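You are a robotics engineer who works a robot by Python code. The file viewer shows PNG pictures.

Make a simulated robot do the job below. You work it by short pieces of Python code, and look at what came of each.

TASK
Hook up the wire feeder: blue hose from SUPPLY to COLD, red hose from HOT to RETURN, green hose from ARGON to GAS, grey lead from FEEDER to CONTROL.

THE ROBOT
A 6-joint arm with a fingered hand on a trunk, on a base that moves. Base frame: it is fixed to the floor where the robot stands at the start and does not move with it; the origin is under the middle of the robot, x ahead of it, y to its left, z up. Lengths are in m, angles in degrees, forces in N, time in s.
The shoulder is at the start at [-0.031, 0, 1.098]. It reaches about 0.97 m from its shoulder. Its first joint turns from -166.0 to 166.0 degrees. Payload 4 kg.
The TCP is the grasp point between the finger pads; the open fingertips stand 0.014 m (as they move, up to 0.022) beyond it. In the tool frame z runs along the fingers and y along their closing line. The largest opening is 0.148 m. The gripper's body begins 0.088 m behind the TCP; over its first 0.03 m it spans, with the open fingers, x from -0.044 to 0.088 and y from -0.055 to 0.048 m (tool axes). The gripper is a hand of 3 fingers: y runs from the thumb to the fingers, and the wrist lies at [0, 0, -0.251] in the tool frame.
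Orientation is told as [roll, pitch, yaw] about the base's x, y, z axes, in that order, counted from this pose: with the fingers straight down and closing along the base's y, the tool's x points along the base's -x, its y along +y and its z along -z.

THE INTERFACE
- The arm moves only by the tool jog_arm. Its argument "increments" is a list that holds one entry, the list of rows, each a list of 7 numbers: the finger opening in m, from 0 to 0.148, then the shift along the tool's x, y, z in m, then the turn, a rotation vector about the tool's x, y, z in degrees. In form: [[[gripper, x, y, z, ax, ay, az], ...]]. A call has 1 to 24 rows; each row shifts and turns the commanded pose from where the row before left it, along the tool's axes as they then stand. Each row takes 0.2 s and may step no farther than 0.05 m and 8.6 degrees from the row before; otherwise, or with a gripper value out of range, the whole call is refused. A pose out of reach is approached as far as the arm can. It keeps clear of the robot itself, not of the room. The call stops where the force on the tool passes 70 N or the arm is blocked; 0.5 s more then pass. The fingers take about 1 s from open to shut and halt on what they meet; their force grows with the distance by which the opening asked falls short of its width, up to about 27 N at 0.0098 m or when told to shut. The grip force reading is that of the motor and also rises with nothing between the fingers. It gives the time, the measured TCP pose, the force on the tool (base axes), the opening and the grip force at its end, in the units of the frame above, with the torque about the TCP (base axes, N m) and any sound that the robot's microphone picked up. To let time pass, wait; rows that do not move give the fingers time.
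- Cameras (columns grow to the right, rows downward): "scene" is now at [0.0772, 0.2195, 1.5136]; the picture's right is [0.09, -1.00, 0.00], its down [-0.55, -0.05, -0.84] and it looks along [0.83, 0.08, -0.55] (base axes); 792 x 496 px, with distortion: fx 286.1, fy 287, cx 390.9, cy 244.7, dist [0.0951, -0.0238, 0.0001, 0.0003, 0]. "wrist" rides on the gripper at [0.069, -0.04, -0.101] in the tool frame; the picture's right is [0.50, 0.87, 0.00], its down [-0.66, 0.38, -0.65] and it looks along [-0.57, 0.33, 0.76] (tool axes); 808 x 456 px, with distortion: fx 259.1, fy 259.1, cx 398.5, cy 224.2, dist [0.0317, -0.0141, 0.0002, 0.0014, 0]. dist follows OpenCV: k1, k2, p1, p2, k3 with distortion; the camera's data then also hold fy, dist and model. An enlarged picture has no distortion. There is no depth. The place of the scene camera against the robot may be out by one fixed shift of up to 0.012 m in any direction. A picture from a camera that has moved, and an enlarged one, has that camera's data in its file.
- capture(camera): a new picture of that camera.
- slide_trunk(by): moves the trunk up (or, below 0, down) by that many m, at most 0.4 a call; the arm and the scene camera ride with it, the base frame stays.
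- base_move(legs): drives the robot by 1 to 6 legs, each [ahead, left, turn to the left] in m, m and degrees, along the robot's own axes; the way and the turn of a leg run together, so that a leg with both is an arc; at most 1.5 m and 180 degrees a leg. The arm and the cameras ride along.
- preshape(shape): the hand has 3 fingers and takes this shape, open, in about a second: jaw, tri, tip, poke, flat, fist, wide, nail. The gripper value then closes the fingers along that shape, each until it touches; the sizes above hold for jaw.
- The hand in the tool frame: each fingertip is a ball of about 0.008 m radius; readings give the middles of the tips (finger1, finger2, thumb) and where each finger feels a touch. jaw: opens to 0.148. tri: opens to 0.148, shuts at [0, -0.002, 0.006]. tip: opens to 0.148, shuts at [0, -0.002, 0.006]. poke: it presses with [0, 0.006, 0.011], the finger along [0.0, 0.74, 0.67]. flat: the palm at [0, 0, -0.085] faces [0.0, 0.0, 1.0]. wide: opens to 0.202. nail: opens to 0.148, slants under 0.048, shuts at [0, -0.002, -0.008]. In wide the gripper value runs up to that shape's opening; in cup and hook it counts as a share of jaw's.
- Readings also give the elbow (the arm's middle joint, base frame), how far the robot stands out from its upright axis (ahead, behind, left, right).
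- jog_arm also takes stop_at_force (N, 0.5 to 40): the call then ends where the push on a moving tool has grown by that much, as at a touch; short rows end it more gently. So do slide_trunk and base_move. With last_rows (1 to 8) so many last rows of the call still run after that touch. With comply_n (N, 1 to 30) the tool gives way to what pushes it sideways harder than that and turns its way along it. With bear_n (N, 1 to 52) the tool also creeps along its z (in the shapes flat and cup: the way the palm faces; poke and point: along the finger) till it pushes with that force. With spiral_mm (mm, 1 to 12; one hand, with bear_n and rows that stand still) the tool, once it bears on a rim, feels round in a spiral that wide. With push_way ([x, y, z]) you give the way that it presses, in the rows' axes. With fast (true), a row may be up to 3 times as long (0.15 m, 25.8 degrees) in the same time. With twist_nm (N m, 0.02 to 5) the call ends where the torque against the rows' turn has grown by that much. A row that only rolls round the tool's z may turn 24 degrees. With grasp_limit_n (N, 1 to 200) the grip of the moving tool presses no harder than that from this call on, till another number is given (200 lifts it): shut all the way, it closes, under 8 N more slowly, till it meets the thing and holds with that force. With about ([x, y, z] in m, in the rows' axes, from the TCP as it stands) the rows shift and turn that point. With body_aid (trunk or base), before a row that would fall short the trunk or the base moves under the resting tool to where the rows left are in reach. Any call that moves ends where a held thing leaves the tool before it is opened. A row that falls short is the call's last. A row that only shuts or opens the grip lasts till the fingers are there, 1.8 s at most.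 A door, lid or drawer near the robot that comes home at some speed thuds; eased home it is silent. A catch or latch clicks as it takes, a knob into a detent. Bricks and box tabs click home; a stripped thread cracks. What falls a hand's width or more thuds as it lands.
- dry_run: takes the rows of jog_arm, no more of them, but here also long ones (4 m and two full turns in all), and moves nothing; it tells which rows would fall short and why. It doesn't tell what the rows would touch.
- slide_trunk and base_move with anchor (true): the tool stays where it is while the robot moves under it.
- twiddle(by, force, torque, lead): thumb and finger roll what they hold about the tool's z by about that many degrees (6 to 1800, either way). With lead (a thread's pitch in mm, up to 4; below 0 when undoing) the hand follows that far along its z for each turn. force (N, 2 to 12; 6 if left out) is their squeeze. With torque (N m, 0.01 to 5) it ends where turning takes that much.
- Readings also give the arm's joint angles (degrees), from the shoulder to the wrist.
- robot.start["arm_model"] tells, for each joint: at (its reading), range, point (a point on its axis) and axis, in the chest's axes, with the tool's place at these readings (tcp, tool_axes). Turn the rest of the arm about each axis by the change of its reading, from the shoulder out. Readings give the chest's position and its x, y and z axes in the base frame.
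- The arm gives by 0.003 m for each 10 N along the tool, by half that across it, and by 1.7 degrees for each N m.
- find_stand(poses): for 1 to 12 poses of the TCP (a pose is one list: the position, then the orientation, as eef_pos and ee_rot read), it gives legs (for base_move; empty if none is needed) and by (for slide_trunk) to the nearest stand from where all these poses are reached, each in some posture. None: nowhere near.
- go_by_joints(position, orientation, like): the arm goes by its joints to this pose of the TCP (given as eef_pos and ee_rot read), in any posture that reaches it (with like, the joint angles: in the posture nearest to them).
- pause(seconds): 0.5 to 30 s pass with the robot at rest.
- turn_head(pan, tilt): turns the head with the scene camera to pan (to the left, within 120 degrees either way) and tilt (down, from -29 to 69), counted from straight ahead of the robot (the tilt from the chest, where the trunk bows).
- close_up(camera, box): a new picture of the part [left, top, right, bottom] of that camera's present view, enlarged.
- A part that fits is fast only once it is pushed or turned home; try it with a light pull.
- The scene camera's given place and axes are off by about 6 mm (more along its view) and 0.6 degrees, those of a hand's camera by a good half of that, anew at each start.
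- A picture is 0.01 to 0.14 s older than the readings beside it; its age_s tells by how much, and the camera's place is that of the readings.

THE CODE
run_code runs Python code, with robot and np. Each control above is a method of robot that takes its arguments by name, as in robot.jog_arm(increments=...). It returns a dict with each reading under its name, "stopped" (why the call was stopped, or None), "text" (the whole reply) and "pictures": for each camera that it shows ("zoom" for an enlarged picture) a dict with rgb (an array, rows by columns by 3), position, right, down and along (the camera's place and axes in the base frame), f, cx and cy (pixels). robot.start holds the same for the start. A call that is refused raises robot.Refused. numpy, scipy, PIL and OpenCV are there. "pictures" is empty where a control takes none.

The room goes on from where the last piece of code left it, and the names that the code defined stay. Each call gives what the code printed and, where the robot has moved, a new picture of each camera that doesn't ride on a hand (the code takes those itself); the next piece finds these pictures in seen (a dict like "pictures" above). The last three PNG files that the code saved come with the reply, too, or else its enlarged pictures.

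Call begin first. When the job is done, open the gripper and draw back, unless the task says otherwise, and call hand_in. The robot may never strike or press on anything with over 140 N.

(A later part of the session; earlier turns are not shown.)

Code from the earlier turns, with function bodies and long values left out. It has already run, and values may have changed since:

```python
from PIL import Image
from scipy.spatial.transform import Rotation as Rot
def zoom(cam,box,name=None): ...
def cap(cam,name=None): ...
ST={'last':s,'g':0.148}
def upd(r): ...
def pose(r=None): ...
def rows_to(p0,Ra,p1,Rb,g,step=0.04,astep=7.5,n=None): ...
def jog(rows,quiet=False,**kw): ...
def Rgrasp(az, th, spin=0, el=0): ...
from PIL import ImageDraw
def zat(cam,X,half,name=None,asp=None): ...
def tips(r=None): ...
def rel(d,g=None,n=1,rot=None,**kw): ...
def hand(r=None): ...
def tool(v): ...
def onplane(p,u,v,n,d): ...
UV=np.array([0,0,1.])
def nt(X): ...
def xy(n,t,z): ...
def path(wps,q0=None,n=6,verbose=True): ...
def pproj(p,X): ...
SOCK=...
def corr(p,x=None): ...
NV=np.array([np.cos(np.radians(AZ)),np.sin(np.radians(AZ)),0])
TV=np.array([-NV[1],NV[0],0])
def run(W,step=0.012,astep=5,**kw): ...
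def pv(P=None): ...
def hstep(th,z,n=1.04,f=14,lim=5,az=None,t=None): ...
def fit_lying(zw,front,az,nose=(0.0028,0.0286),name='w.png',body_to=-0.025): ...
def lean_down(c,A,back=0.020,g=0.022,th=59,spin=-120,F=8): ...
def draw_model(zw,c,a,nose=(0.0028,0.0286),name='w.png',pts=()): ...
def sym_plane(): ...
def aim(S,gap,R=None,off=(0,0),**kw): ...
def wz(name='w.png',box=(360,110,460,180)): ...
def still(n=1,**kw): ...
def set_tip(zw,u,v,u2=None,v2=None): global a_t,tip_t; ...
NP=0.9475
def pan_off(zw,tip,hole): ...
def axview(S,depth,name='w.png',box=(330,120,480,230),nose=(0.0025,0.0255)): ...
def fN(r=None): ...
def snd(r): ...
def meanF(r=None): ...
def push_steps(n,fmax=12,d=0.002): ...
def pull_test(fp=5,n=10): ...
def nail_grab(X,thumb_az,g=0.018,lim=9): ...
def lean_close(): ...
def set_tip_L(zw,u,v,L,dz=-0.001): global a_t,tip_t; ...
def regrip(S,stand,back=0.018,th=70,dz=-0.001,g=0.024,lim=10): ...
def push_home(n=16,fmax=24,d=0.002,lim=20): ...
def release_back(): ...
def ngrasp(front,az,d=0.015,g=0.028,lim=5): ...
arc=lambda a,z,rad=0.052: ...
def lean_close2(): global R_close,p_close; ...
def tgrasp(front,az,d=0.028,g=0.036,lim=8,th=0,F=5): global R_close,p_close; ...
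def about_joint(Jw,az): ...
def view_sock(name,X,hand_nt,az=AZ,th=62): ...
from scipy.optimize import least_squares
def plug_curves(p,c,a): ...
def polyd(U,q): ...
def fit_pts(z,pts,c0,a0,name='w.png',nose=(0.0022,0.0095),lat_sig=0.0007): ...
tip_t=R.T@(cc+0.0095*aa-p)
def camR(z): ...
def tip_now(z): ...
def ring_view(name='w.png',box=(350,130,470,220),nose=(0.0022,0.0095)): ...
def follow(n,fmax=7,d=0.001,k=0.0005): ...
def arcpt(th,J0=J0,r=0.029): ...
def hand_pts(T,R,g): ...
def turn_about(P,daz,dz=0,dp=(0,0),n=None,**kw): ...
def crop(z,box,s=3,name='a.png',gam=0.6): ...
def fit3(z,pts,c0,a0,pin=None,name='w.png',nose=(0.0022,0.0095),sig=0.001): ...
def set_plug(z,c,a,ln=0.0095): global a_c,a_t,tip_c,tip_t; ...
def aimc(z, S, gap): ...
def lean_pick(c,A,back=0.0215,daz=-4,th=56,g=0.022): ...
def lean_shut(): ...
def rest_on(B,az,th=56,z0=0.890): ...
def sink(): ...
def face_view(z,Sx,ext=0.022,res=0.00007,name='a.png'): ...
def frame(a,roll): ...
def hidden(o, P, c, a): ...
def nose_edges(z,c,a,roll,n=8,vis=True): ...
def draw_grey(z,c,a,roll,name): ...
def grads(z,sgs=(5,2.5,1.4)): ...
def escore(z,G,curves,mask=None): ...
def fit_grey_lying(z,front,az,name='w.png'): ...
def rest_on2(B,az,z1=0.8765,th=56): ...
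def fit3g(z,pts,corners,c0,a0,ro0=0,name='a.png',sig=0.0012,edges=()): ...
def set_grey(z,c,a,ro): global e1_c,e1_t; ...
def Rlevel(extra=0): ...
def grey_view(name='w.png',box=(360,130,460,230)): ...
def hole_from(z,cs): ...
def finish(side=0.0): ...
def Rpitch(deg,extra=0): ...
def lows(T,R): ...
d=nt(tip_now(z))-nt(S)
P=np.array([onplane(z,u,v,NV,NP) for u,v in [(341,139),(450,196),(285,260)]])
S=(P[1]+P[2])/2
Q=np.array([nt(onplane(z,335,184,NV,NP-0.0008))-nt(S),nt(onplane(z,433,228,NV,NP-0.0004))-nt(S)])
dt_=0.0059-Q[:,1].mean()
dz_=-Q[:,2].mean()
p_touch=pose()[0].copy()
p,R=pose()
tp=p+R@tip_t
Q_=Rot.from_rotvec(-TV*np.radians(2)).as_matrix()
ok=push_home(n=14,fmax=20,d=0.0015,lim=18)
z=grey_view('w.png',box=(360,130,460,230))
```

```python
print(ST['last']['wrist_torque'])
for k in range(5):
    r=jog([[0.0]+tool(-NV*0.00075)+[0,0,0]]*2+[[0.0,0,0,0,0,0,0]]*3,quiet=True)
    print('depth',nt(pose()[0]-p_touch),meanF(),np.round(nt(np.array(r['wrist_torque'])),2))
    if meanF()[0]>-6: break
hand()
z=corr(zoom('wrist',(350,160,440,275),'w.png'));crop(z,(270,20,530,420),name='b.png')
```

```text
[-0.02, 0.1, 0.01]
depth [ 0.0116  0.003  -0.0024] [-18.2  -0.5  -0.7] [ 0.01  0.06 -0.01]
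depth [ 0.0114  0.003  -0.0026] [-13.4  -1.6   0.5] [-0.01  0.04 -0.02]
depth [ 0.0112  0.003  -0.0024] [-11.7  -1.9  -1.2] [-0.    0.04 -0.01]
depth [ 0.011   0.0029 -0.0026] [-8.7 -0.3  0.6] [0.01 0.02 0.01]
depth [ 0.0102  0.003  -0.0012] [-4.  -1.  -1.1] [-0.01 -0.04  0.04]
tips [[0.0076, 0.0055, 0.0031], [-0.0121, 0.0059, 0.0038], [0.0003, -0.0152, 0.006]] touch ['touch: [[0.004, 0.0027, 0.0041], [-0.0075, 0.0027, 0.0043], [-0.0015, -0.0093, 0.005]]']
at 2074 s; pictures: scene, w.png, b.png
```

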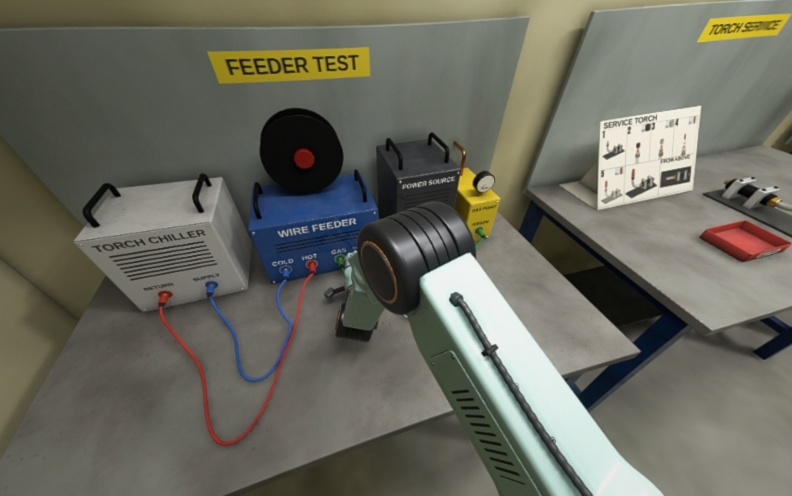

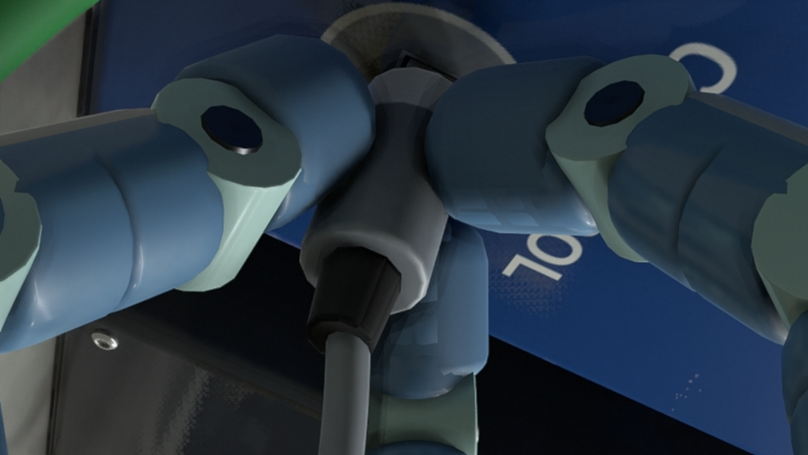

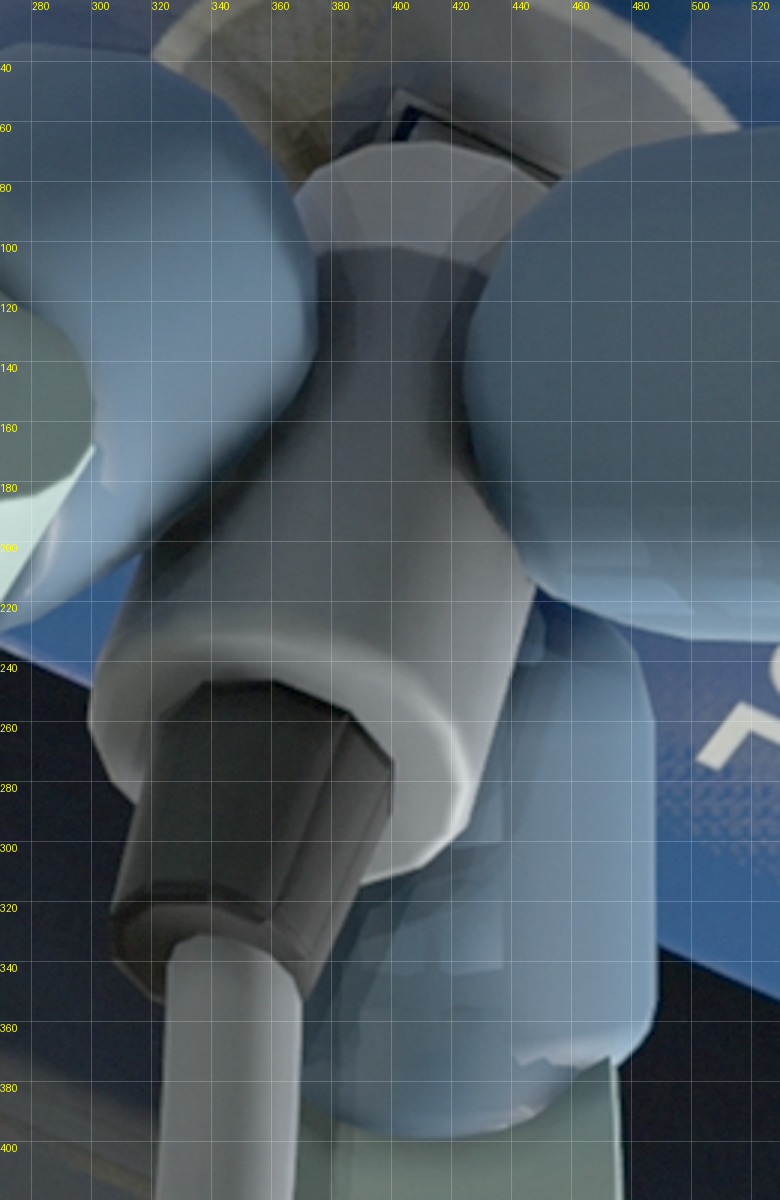

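```python
def fit_in(z,Sx,pts,name='a.png',sig=0.0005):
    def un(x):
        a=NV+x[1]*0.03*TV+x[2]*0.03*UV;a/=np.linalg.norm(a);return Sx+x[3]*sig*TV+x[4]*sig*UV-a*x[0]*1e-3,a
    def res(x):
        c,a=un(x);C={k:pproj(z,v) for k,v in plug_curves(z,c,a).items()}
        return np.array([polyd(C[k],np.array(q,float))/1.5 for k,Q in pts.items() for q in Q]+[x[3],x[4]])
    o=least_squares(res,np.array([4,0,0,0,0.]));c,a=un(o.x);cov=np.linalg.inv(o.jac.T@o.jac)
    im=Image.fromarray((255*(z['rgb']/255.)**0.7).astype('u1'));dr=ImageDraw.Draw(im)
    for cv in plug_curves(z,c,a).values():
        for u in pproj(z,cv)[::5]: dr.ellipse([u[0]-1,u[1]-1,u[0]+1,u[1]+1],fill=(255,0,255))
    im.save(name)
    print('rms %.1f'%(1.5*np.sqrt(np.mean(o.fun**2))),'stand %.1f mm'%o.x[0],'yaw %.1f pitch %.1f'%tuple(np.degrees(o.x[1:3]*0.03)),'off',np.round(o.x[3:]*sig,4),'sd',np.round(np.sqrt(np.diag(cov))*[1,1.7,1.7,1,1],2))
    print('tips-S',[np.round(nt(t)-nt(Sx),4).tolist() for t in tips()],'along',np.round([(t-c)@a for t in tips()],4));return c,a
Sx=onplane(z,406,55,NV,NP)-0.0065*TV+0.0045*UV;print(nt(Sx))
pts=dict(front=[(368,85),(375,75),(393,67.5),(415,66.5),(436,72),(452,81)],ring=[(378,103),(403,101.5),(426,106)],
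 body=[(314,210),(303,238),(447,218),(438,250),(428,283)],rear=[(299,260),(306,279),(314,286),(392,314),(410,308),(425,295)])
c1,a1=fit_in(z,Sx,pts)
```

```text
[ 0.9475 -0.3263  0.8999]
rms 1.7 stand 5.1 mm yaw -6.2 pitch -2.2 off [ 0.0016 -0.0001] sd [0.51 1.16 0.36 0.56 0.35]
tips-S [[-0.0157, 0.0112, 0.0112], [-0.0208, -0.0077, 0.009], [-0.0183, 0.0072, -0.0104]] along [-0.012  -0.0149 -0.0133]
at 2074 s; pictures: a.png
```

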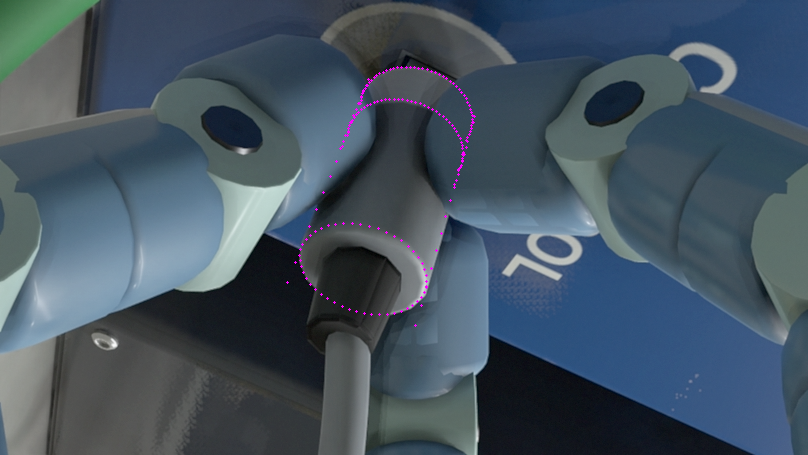

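```python
p,R=pose();Q_=Rot.from_rotvec(UV*np.radians(6.5)-TV*np.radians(1.2)).as_matrix();P0=Sx+NV*0.002
path([(P0+Q_@(p-P0),Q_@R)]);print(lows(P0+Q_@(p-P0)+NV*0.005,Q_@R))
for k in range(3):
    p,R=pose();Qk=Rot.from_rotvec((UV*np.radians(6.5)-TV*np.radians(1.2))/3).as_matrix()
    r=jog(rows_to(p,R,P0+Qk@(p-P0),Qk@R,0.0,n=2)+[[0.0,0,0,0,0,0,0]]*3,quiet=True);print(meanF(),np.round(nt(np.array(r['wrist_torque'])),2));snd(r)
z=corr(zoom('wrist',(350,160,440,275),'w.png'));crop(z,(270,20,530,420),name='b.png');hand()
```

```text
[ 0.961 -0.19   0.905] [-17.  49. 105.  27. -65.  -3.] err 0.000 min|J6| 64 clear 0.021 
{'knuckle': array([ 0.8809, -0.3087,  0.8558]), 'base': array([ 0.8385, -0.3031,  0.8707]), 'cam': array([ 0.8348, -0.2299,  0.8703])}
[-3.6 -1.  -0.1] [-0.03 -0.01 -0.03]
  >> ['mean force: [-3.43, -1.51, -0.09]']
[-5.1  0.1  1.6] [-0.03 -0.06  0.  ]
  >> ['mean force: [-5.02, -0.6, 1.56]']
[-5.5 -0.3  0.9] [-0.   -0.02 -0.07]
  >> ['mean force: [-5.4, -1.1, 0.93]']
tips [[0.0076, 0.0065, 0.0031], [-0.0121, 0.0059, 0.0038], [0.0003, -0.0152, 0.006]] touch ['touch: [[0.0042, 0.0025, 0.0045], [-0.009, 0.0029, 0.0042], [-0.0008, -0.0099, 0.0055]]']
at 2077 s; pictures: scene, w.png, b.png
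```

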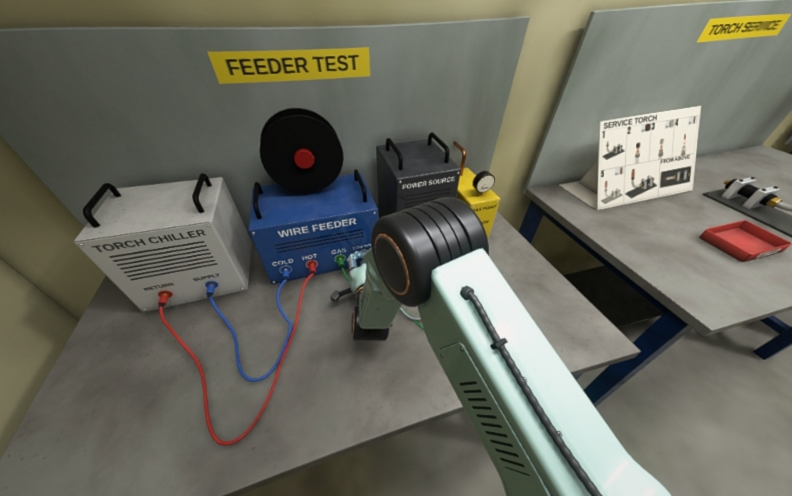

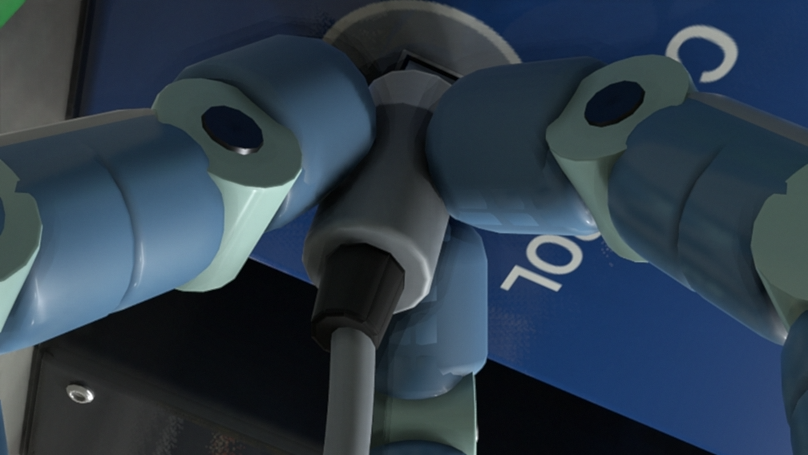

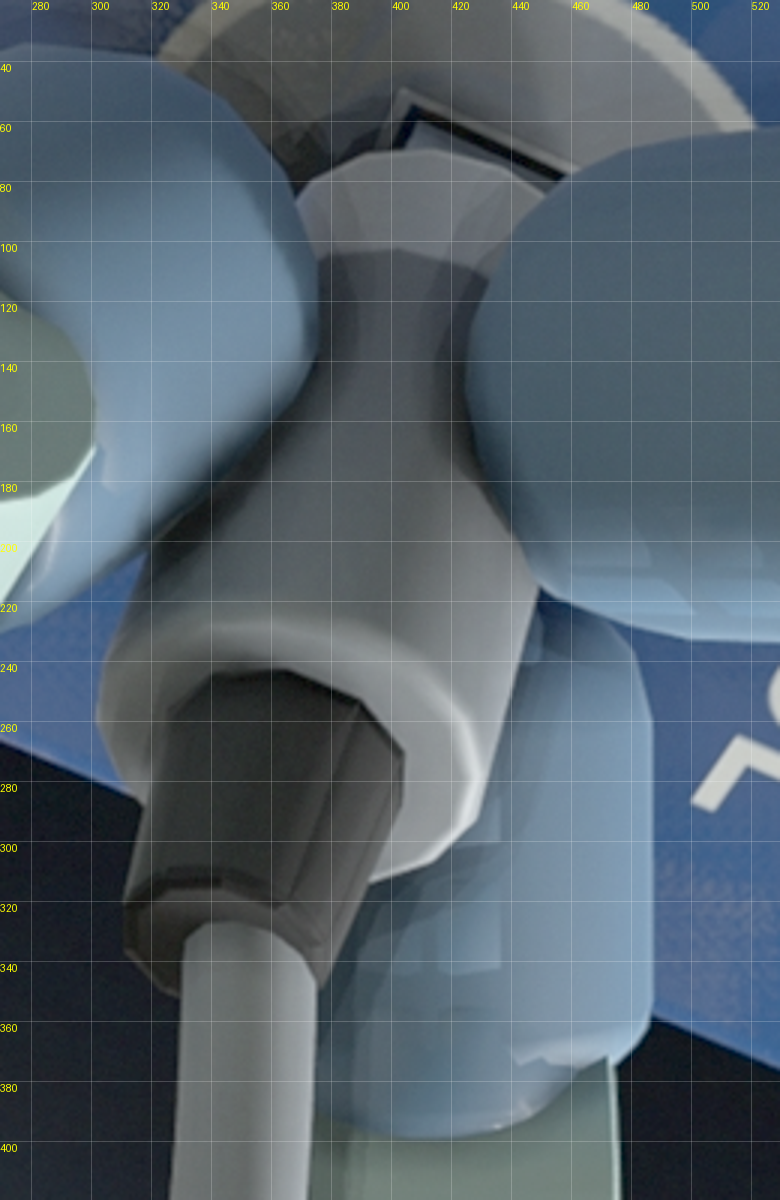

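```python
Sx=onplane(z,407,54.5,NV,NP)-0.0065*TV+0.0045*UV;print(nt(Sx))
pts=dict(front=[(368,86),(374,79),(391,70.5),(414,69),(437,75),(450,84)],ring=[(379,104),(402,102.5),(424,107)],
 body=[(317,208),(306,236),(448,218),(440,250),(431,281)],rear=[(302,259),(308,277),(316,286),(395,313),(413,307),(428,293)])
c1,a1=fit_in(z,Sx,pts)
ok=push_home(n=9,fmax=17,d=0.0015,lim=20);print(ok);hand()
z=corr(zoom('wrist',(350,160,440,275),'w.png'))
```

```text
[ 0.9475 -0.3251  0.8989]
rms 1.2 stand 5.1 mm yaw -1.8 pitch -1.4 off [ 0.0009 -0.0002] sd [0.55 1.08 0.36 0.55 0.35]
tips-S [[-0.0161, 0.0086, 0.0126], [-0.019, -0.0106, 0.0091], [-0.0179, 0.0047, -0.0101]] along [-0.0115 -0.0138 -0.0127]
depth [ 0.0104  0.0012 -0.002 ] F [-5.5 -0.5  1.3] gap 0.0152  
depth [ 0.0108  0.0013 -0.0019] F [-9.7 -0.1 -0.2] gap 0.0152  
depth [ 0.0123 -0.0004 -0.0033] F [-9.8 -0.2  1. ] gap 0.0152  
depth [ 0.0126 -0.0004 -0.0024] F [-9.9 -0.  -0.5] gap 0.0152  
depth [ 0.0145  0.0008 -0.0025] F [-10.9   0.4  -1. ] gap 0.0154  ['heard: snap']
depth [ 0.0147  0.0008 -0.0028] F [-14.    1.5   1.3] gap 0.0154  
depth [ 0.0149  0.001  -0.0026] F [-16.6  -0.3  -0.6] gap 0.0154  
True
tips [[0.0081, 0.0051, 0.0027], [-0.0128, 0.0057, 0.0039], [0.0006, -0.015, 0.0064]] touch ['touch: [[0.0038, 0.002, 0.0054], [-0.0082, 0.003, 0.0041], [-0.0014, -0.0106, 0.0052]]']
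at 2084 s; pictures: scene, a.png, w.png
```

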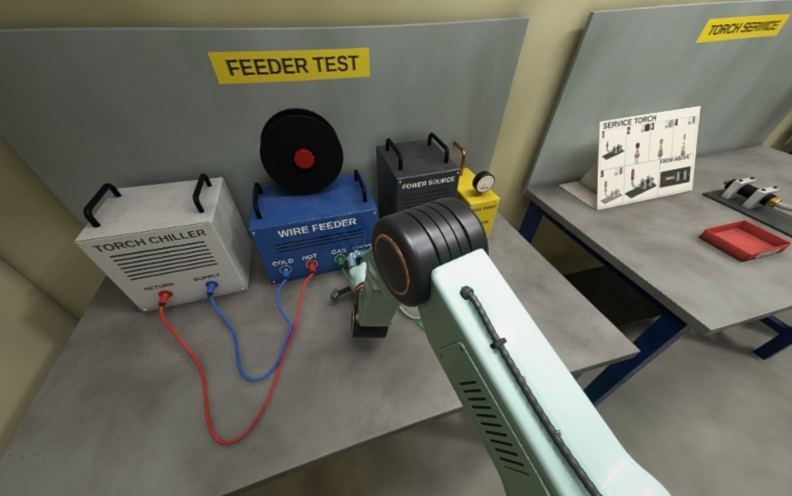

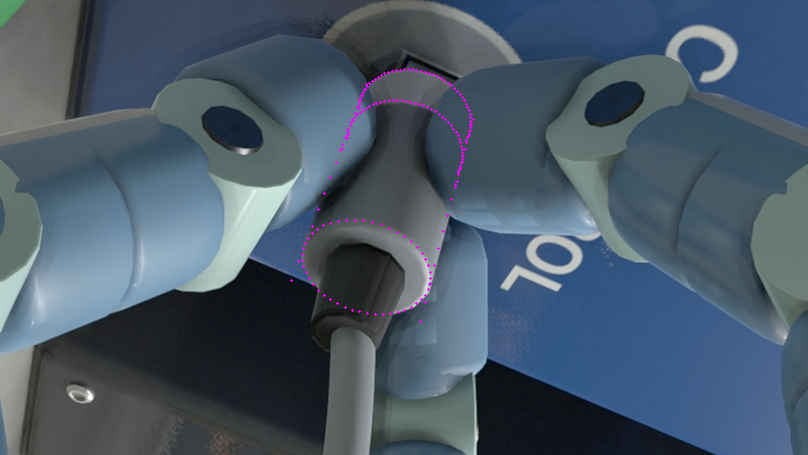

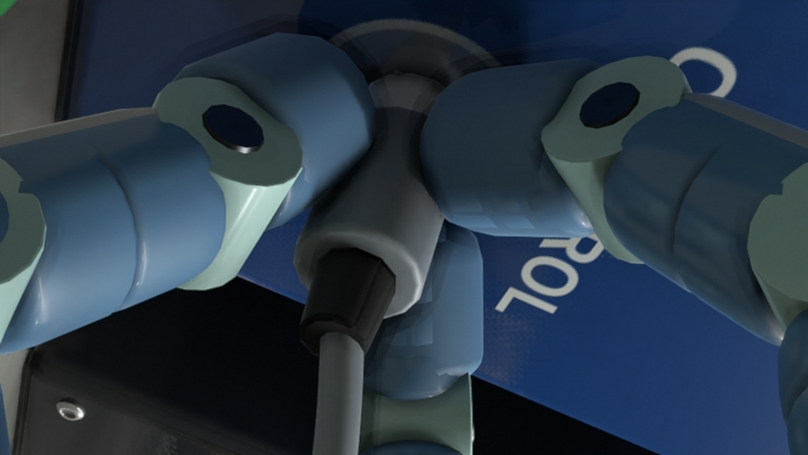

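```python
r=pull_test(3.0,n=12)
r=push_steps(5,fmax=7,d=0.002)
r=jog([[0.0]+tool(-NV*0.0015)+[0,0,0]]*2,quiet=True)
r=jog([[0.024,0,0,0,0,0,0]]*4,quiet=True);snd(r);hand()
r=rel(-NV*0.006+UV*0.001,0.024,n=3,stop_at_force=5,quiet=True);snd(r)
cen=tips().mean(0)
for k in range(5):
    p,R=pose();Qk=Rot.from_rotvec(NV*np.radians(9.5)).as_matrix()
    r=jog(rows_to(p,R,cen+Qk@(p-cen),Qk@R,0.024+0.001*k,n=3),quiet=True,stop_at_force=5);print(meanF(),r['stopped']);snd(r)
    if r['stopped']: break
hand();z=corr(zoom('wrist',(250,100,560,330),'w.png'))
```

```text
depth [ 0.0148  0.0012 -0.0023] F [-13.4  -1.8  -2. ] gap 0.0153 None []
depth [ 0.0147  0.0012 -0.0024] F [-12.5  -1.4  -0.5] gap 0.0153 None []
depth [ 0.0146  0.0011 -0.0022] F [-9.9 -0.5 -2.7] gap 0.0148 None []
depth [ 0.0144  0.0009 -0.0022] F [-7.7  0.8 -2.8] gap 0.0147 None []
depth [ 0.0141  0.0009 -0.0026] F [-2.8  0.6 -1.5] gap 0.015 None []
depth [ 0.014   0.0009 -0.0024] F [-1.  -0.7 -3.3] gap 0.015 None []
depth [ 0.0144  0.0011 -0.0017] F [ 2.7 -1.3 -3.8] gap 0.0149 None []
depth [ 0.0143  0.001  -0.0015] F [ 3.9  0.3 -4. ] gap 0.0151 None []
depth [ 0.0143  0.0011 -0.0018] F [ 2.5  0.1 -2.1] gap 0.0151 20.4 None []
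depth [ 0.0146  0.0016 -0.0018] F [-1.9 -1.8 -1.1] gap 0.0148 20.1 None []
depth [ 0.0136  0.0019 -0.0015] F [-6.9 -0.4 -2.2] gap 0.0148 20.1 None []
depth [ 0.0139  0.002  -0.0013] F [-10.7  -0.6  -2.3] gap 0.0146 20.1 None []
  >> ['mean force: [-0.7, -0.42, -0.43]']
tips [[0.0161, 0.0099, 0.0053], [-0.0174, 0.0093, 0.0059], [0.0005, -0.02, 0.0063]] touch ['touch: [[0.0134, 0.0133, 0.0152], -, -]']
[-0.9  1.   0.4] None
[ 1.1 -0.9  0. ] None
[-0.7  0.6 -0.1] None
[-0.5  0.2 -0.1] None
[ 0.   0.2 -0.5] None
tips [[0.0192, 0.0113, 0.0055], [-0.0186, 0.0111, 0.0058], [-0.0006, -0.0224, 0.0064]] touch []
at 2103 s; pictures: scene, w.png
```

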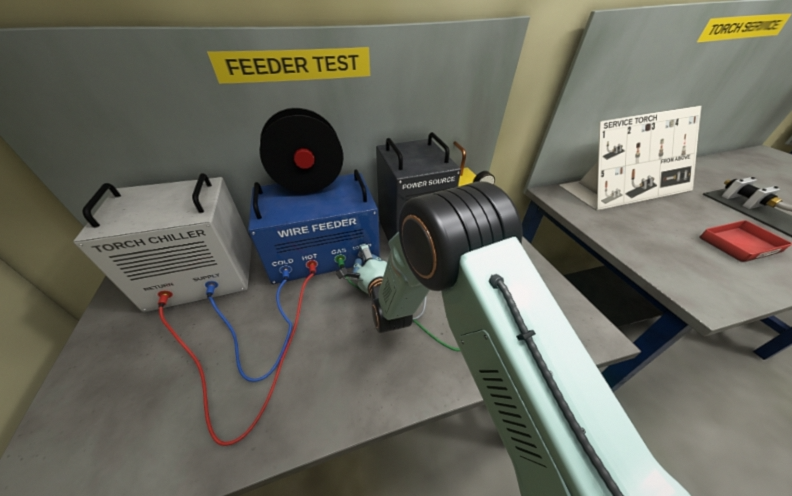

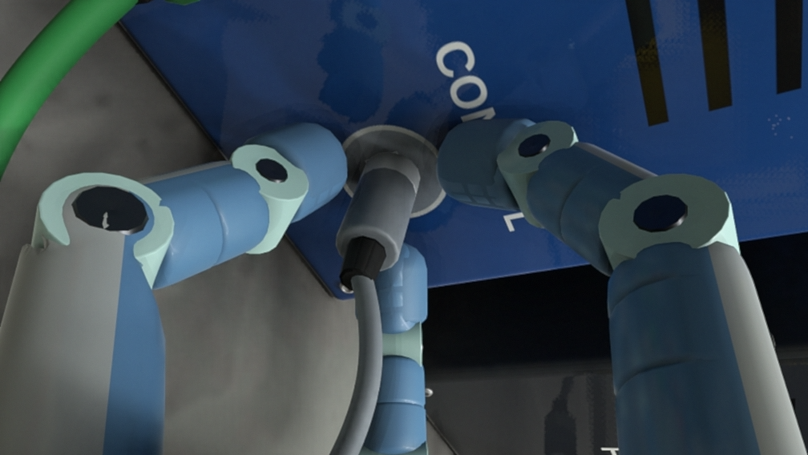

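```python
r=rel(-NV*0.012+UV*0.003,0.032,n=4,stop_at_force=4,quiet=True);snd(r)
r=rel(-NV*0.02+UV*0.04,0.04,n=8,stop_at_force=4);snd(r);hand()
z=corr(cap('wrist','a.png'))
r=rel(-NV*0.03+UV*0.04,0.05,n=6,stop_at_force=4);snd(r);hand()
z=corr(cap('wrist','w.png'))
```

```text
t 2106.3 pos [0.9307, -0.196, 0.9484] rot [66.4, 53.8, -99.5] F [0.2, -0.2, -0.5] T [0.01, 0.04, -0.01] gap 0.0384 gf 0.1 J [-12.0, 37.8, 0.0, 116.7, 10.3, -60.1, 51.3]  
tips [[0.0237, 0.0143, 0.0059], [-0.0245, 0.0137, 0.006], [0.0, -0.0281, 0.0063]] touch []
t 2108.7 pos [0.9005, -0.1986, 0.9898] rot [66.2, 53.8, -99.6] F [1.0, 0.5, -0.5] T [0.02, -0.04, 0.01] gap 0.0485 gf 0.0 J [-13.1, 30.0, 0.0, 123.5, 11.6, -59.2, 50.6]  
tips [[0.0296, 0.0165, 0.006], [-0.0283, 0.0159, 0.0066], [-0.0004, -0.0323, 0.0056]] touch []
at 2109 s; pictures: scene, a.png, w.png
```

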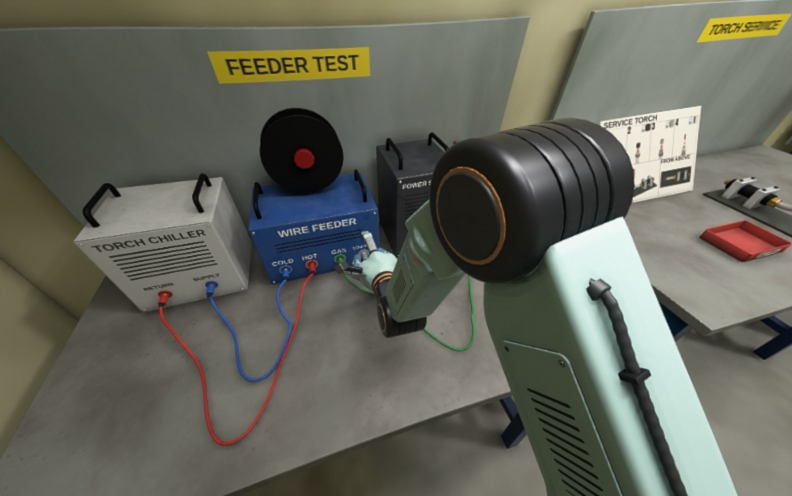

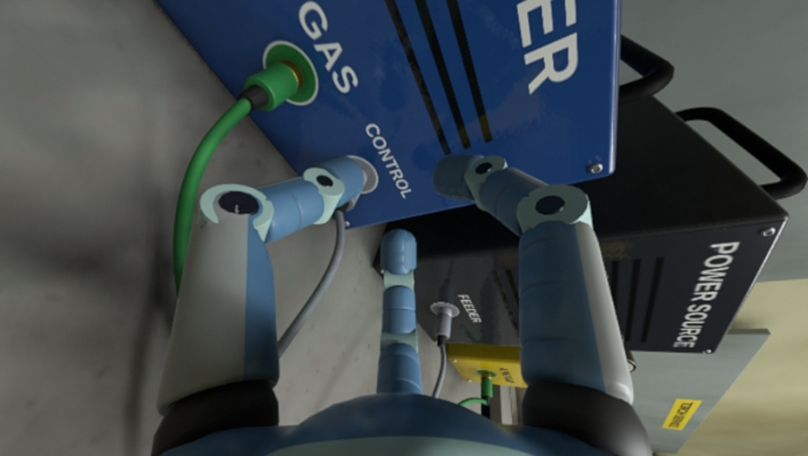

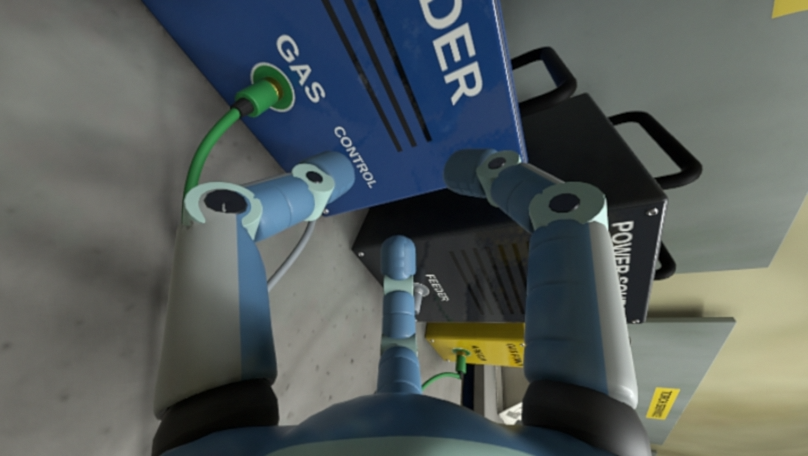

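```python
run([(xy(0.80,-0.40,1.05),Rgrasp(12,58,-120)),(xy(0.72,-0.72,1.08),Rgrasp(10,45,-120))],step=0.03,astep=5)
r=jog([[0.148,0,0,0,0,0,0]]*6,grasp_limit_n=200);hand()
r=upd(robot.pause(seconds=3));snd(r)
def tile(names,fn,half=26):
    ims=[]
    for k in names:
        z=zat('scene',SOCK[k]-NV*0.012,half);im=Image.fromarray(z['rgb']);im=im.resize((594,372));ImageDraw.Draw(im).text((5,5),k,fill=(255,255,0));ims.append(im)
    W=Image.new('RGB',(1188,744))
    for i,im in enumerate(ims): W.paste(im,(594*(i%2),372*(i//2)))
    W.save(fn)
tile(['RETURN','SUPPLY','COLD','HOT'],'a.png',30);tile(['GAS','CONTROL','FEEDER','ARGON'],'b.png',30)
z=zoom('scene',(60,170,580,470),'w.png')
```

```text
t 2112.8 pos [0.8114, -0.6133, 1.0812] rot [26.3, 37.6, -130.8] F [-0.7, 0.1, -0.3] T [0.02, 0.0, 0.03] gap 0.0486 gf 0.1 J [46.1, 11.6, 0.0, 110.2, -110.6, -40.7, 141.3]  
t 2114.9 pos [0.8114, -0.613, 1.081] rot [26.3, 37.6, -130.9] F [0.2, 0.2, 0.0] T [0.03, 0.02, 0.01] gap 0.1476 gf 0.0 J [46.0, 11.5, 0.0, 110.3, -110.5, -40.5, 141.3]  
tips [[0.0705, 0.0416, 0.0065], [-0.0716, 0.0412, 0.0064], [-0.0007, -0.0825, 0.0061]] touch []
  >> ['mean force: [0.16, -0.06, 0.02]']
at 2118 s; pictures: scene, a.png, b.png, w.png
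```

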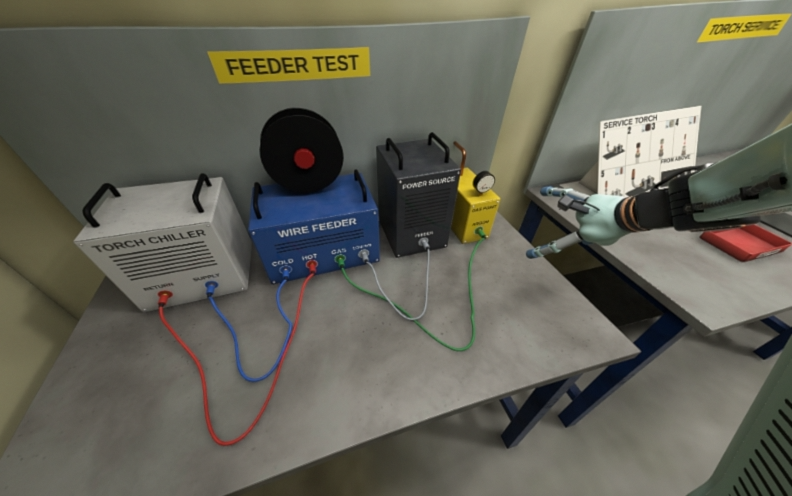

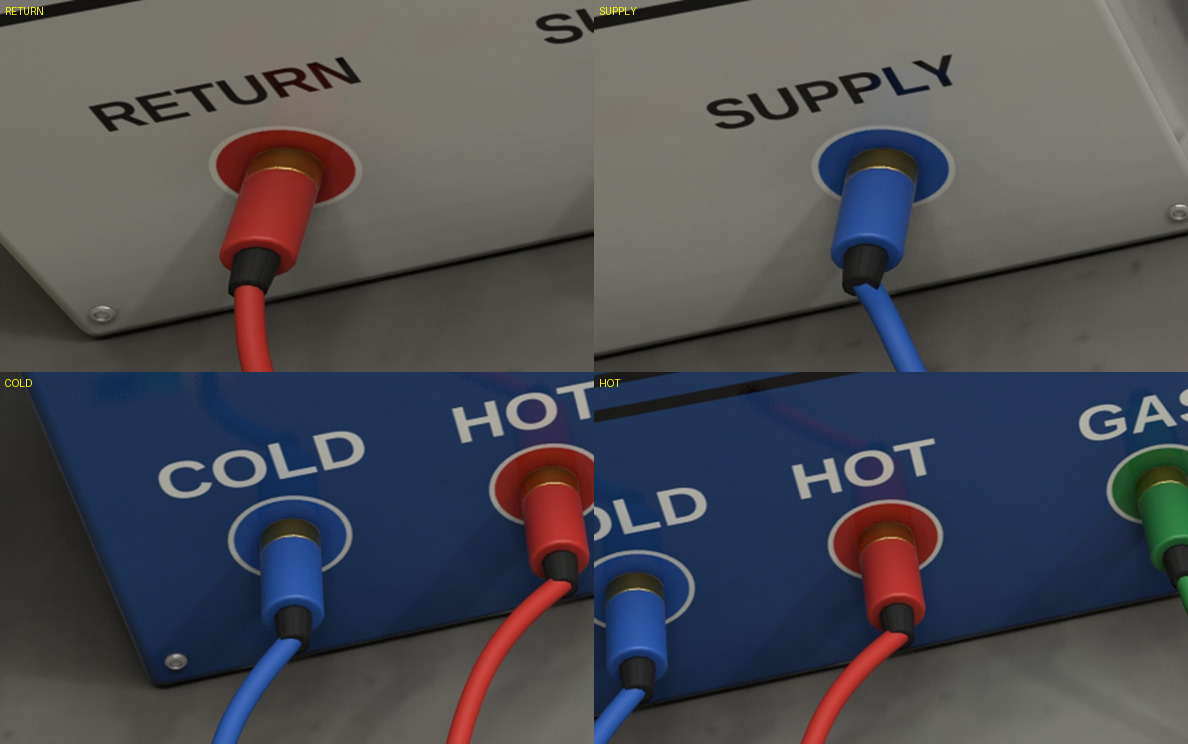

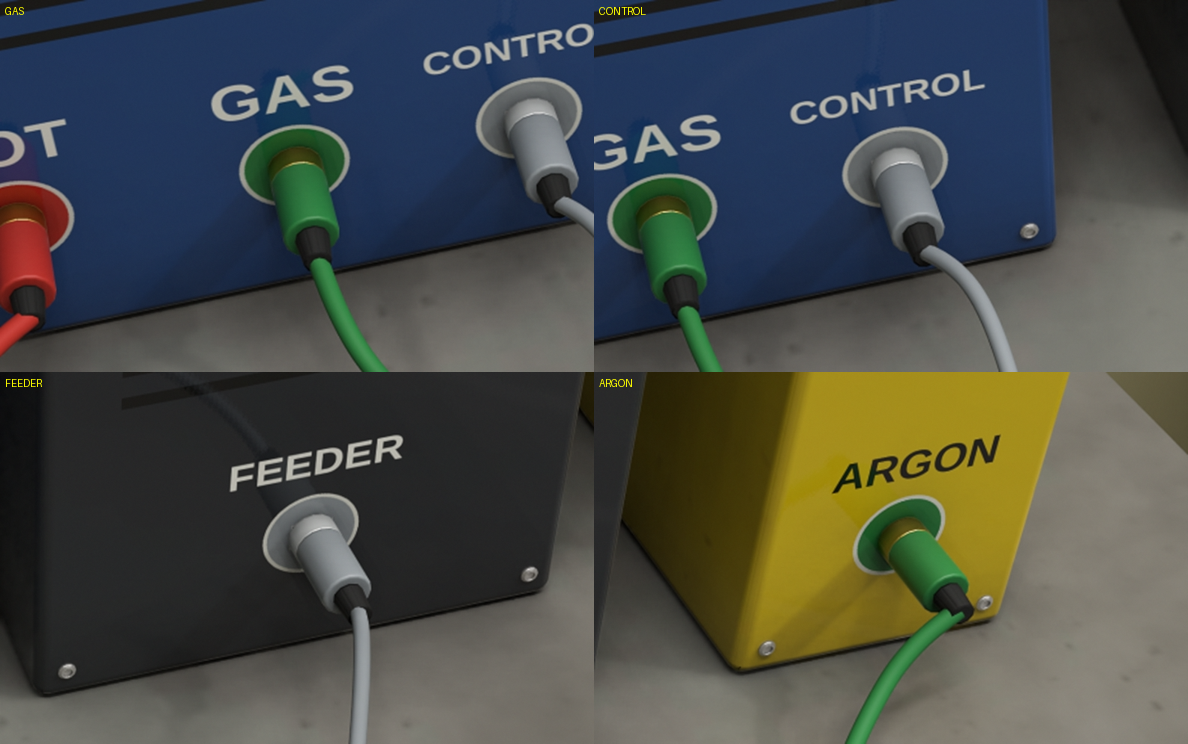

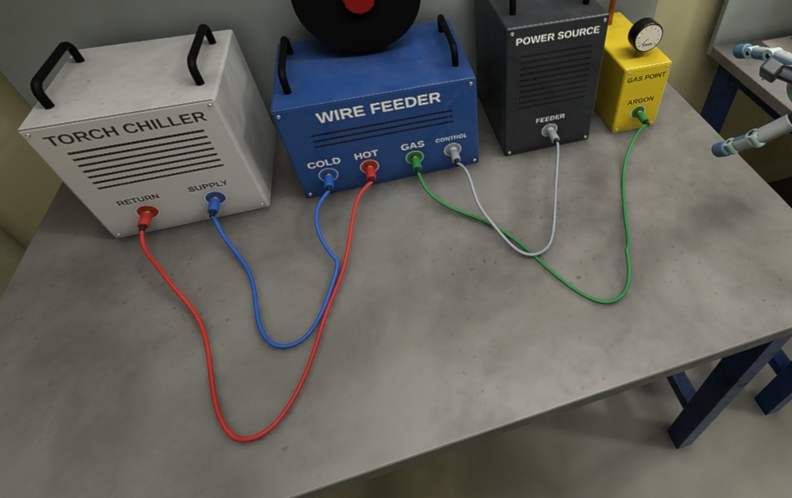

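Request:
hand_in()

```text
Handed in.
```

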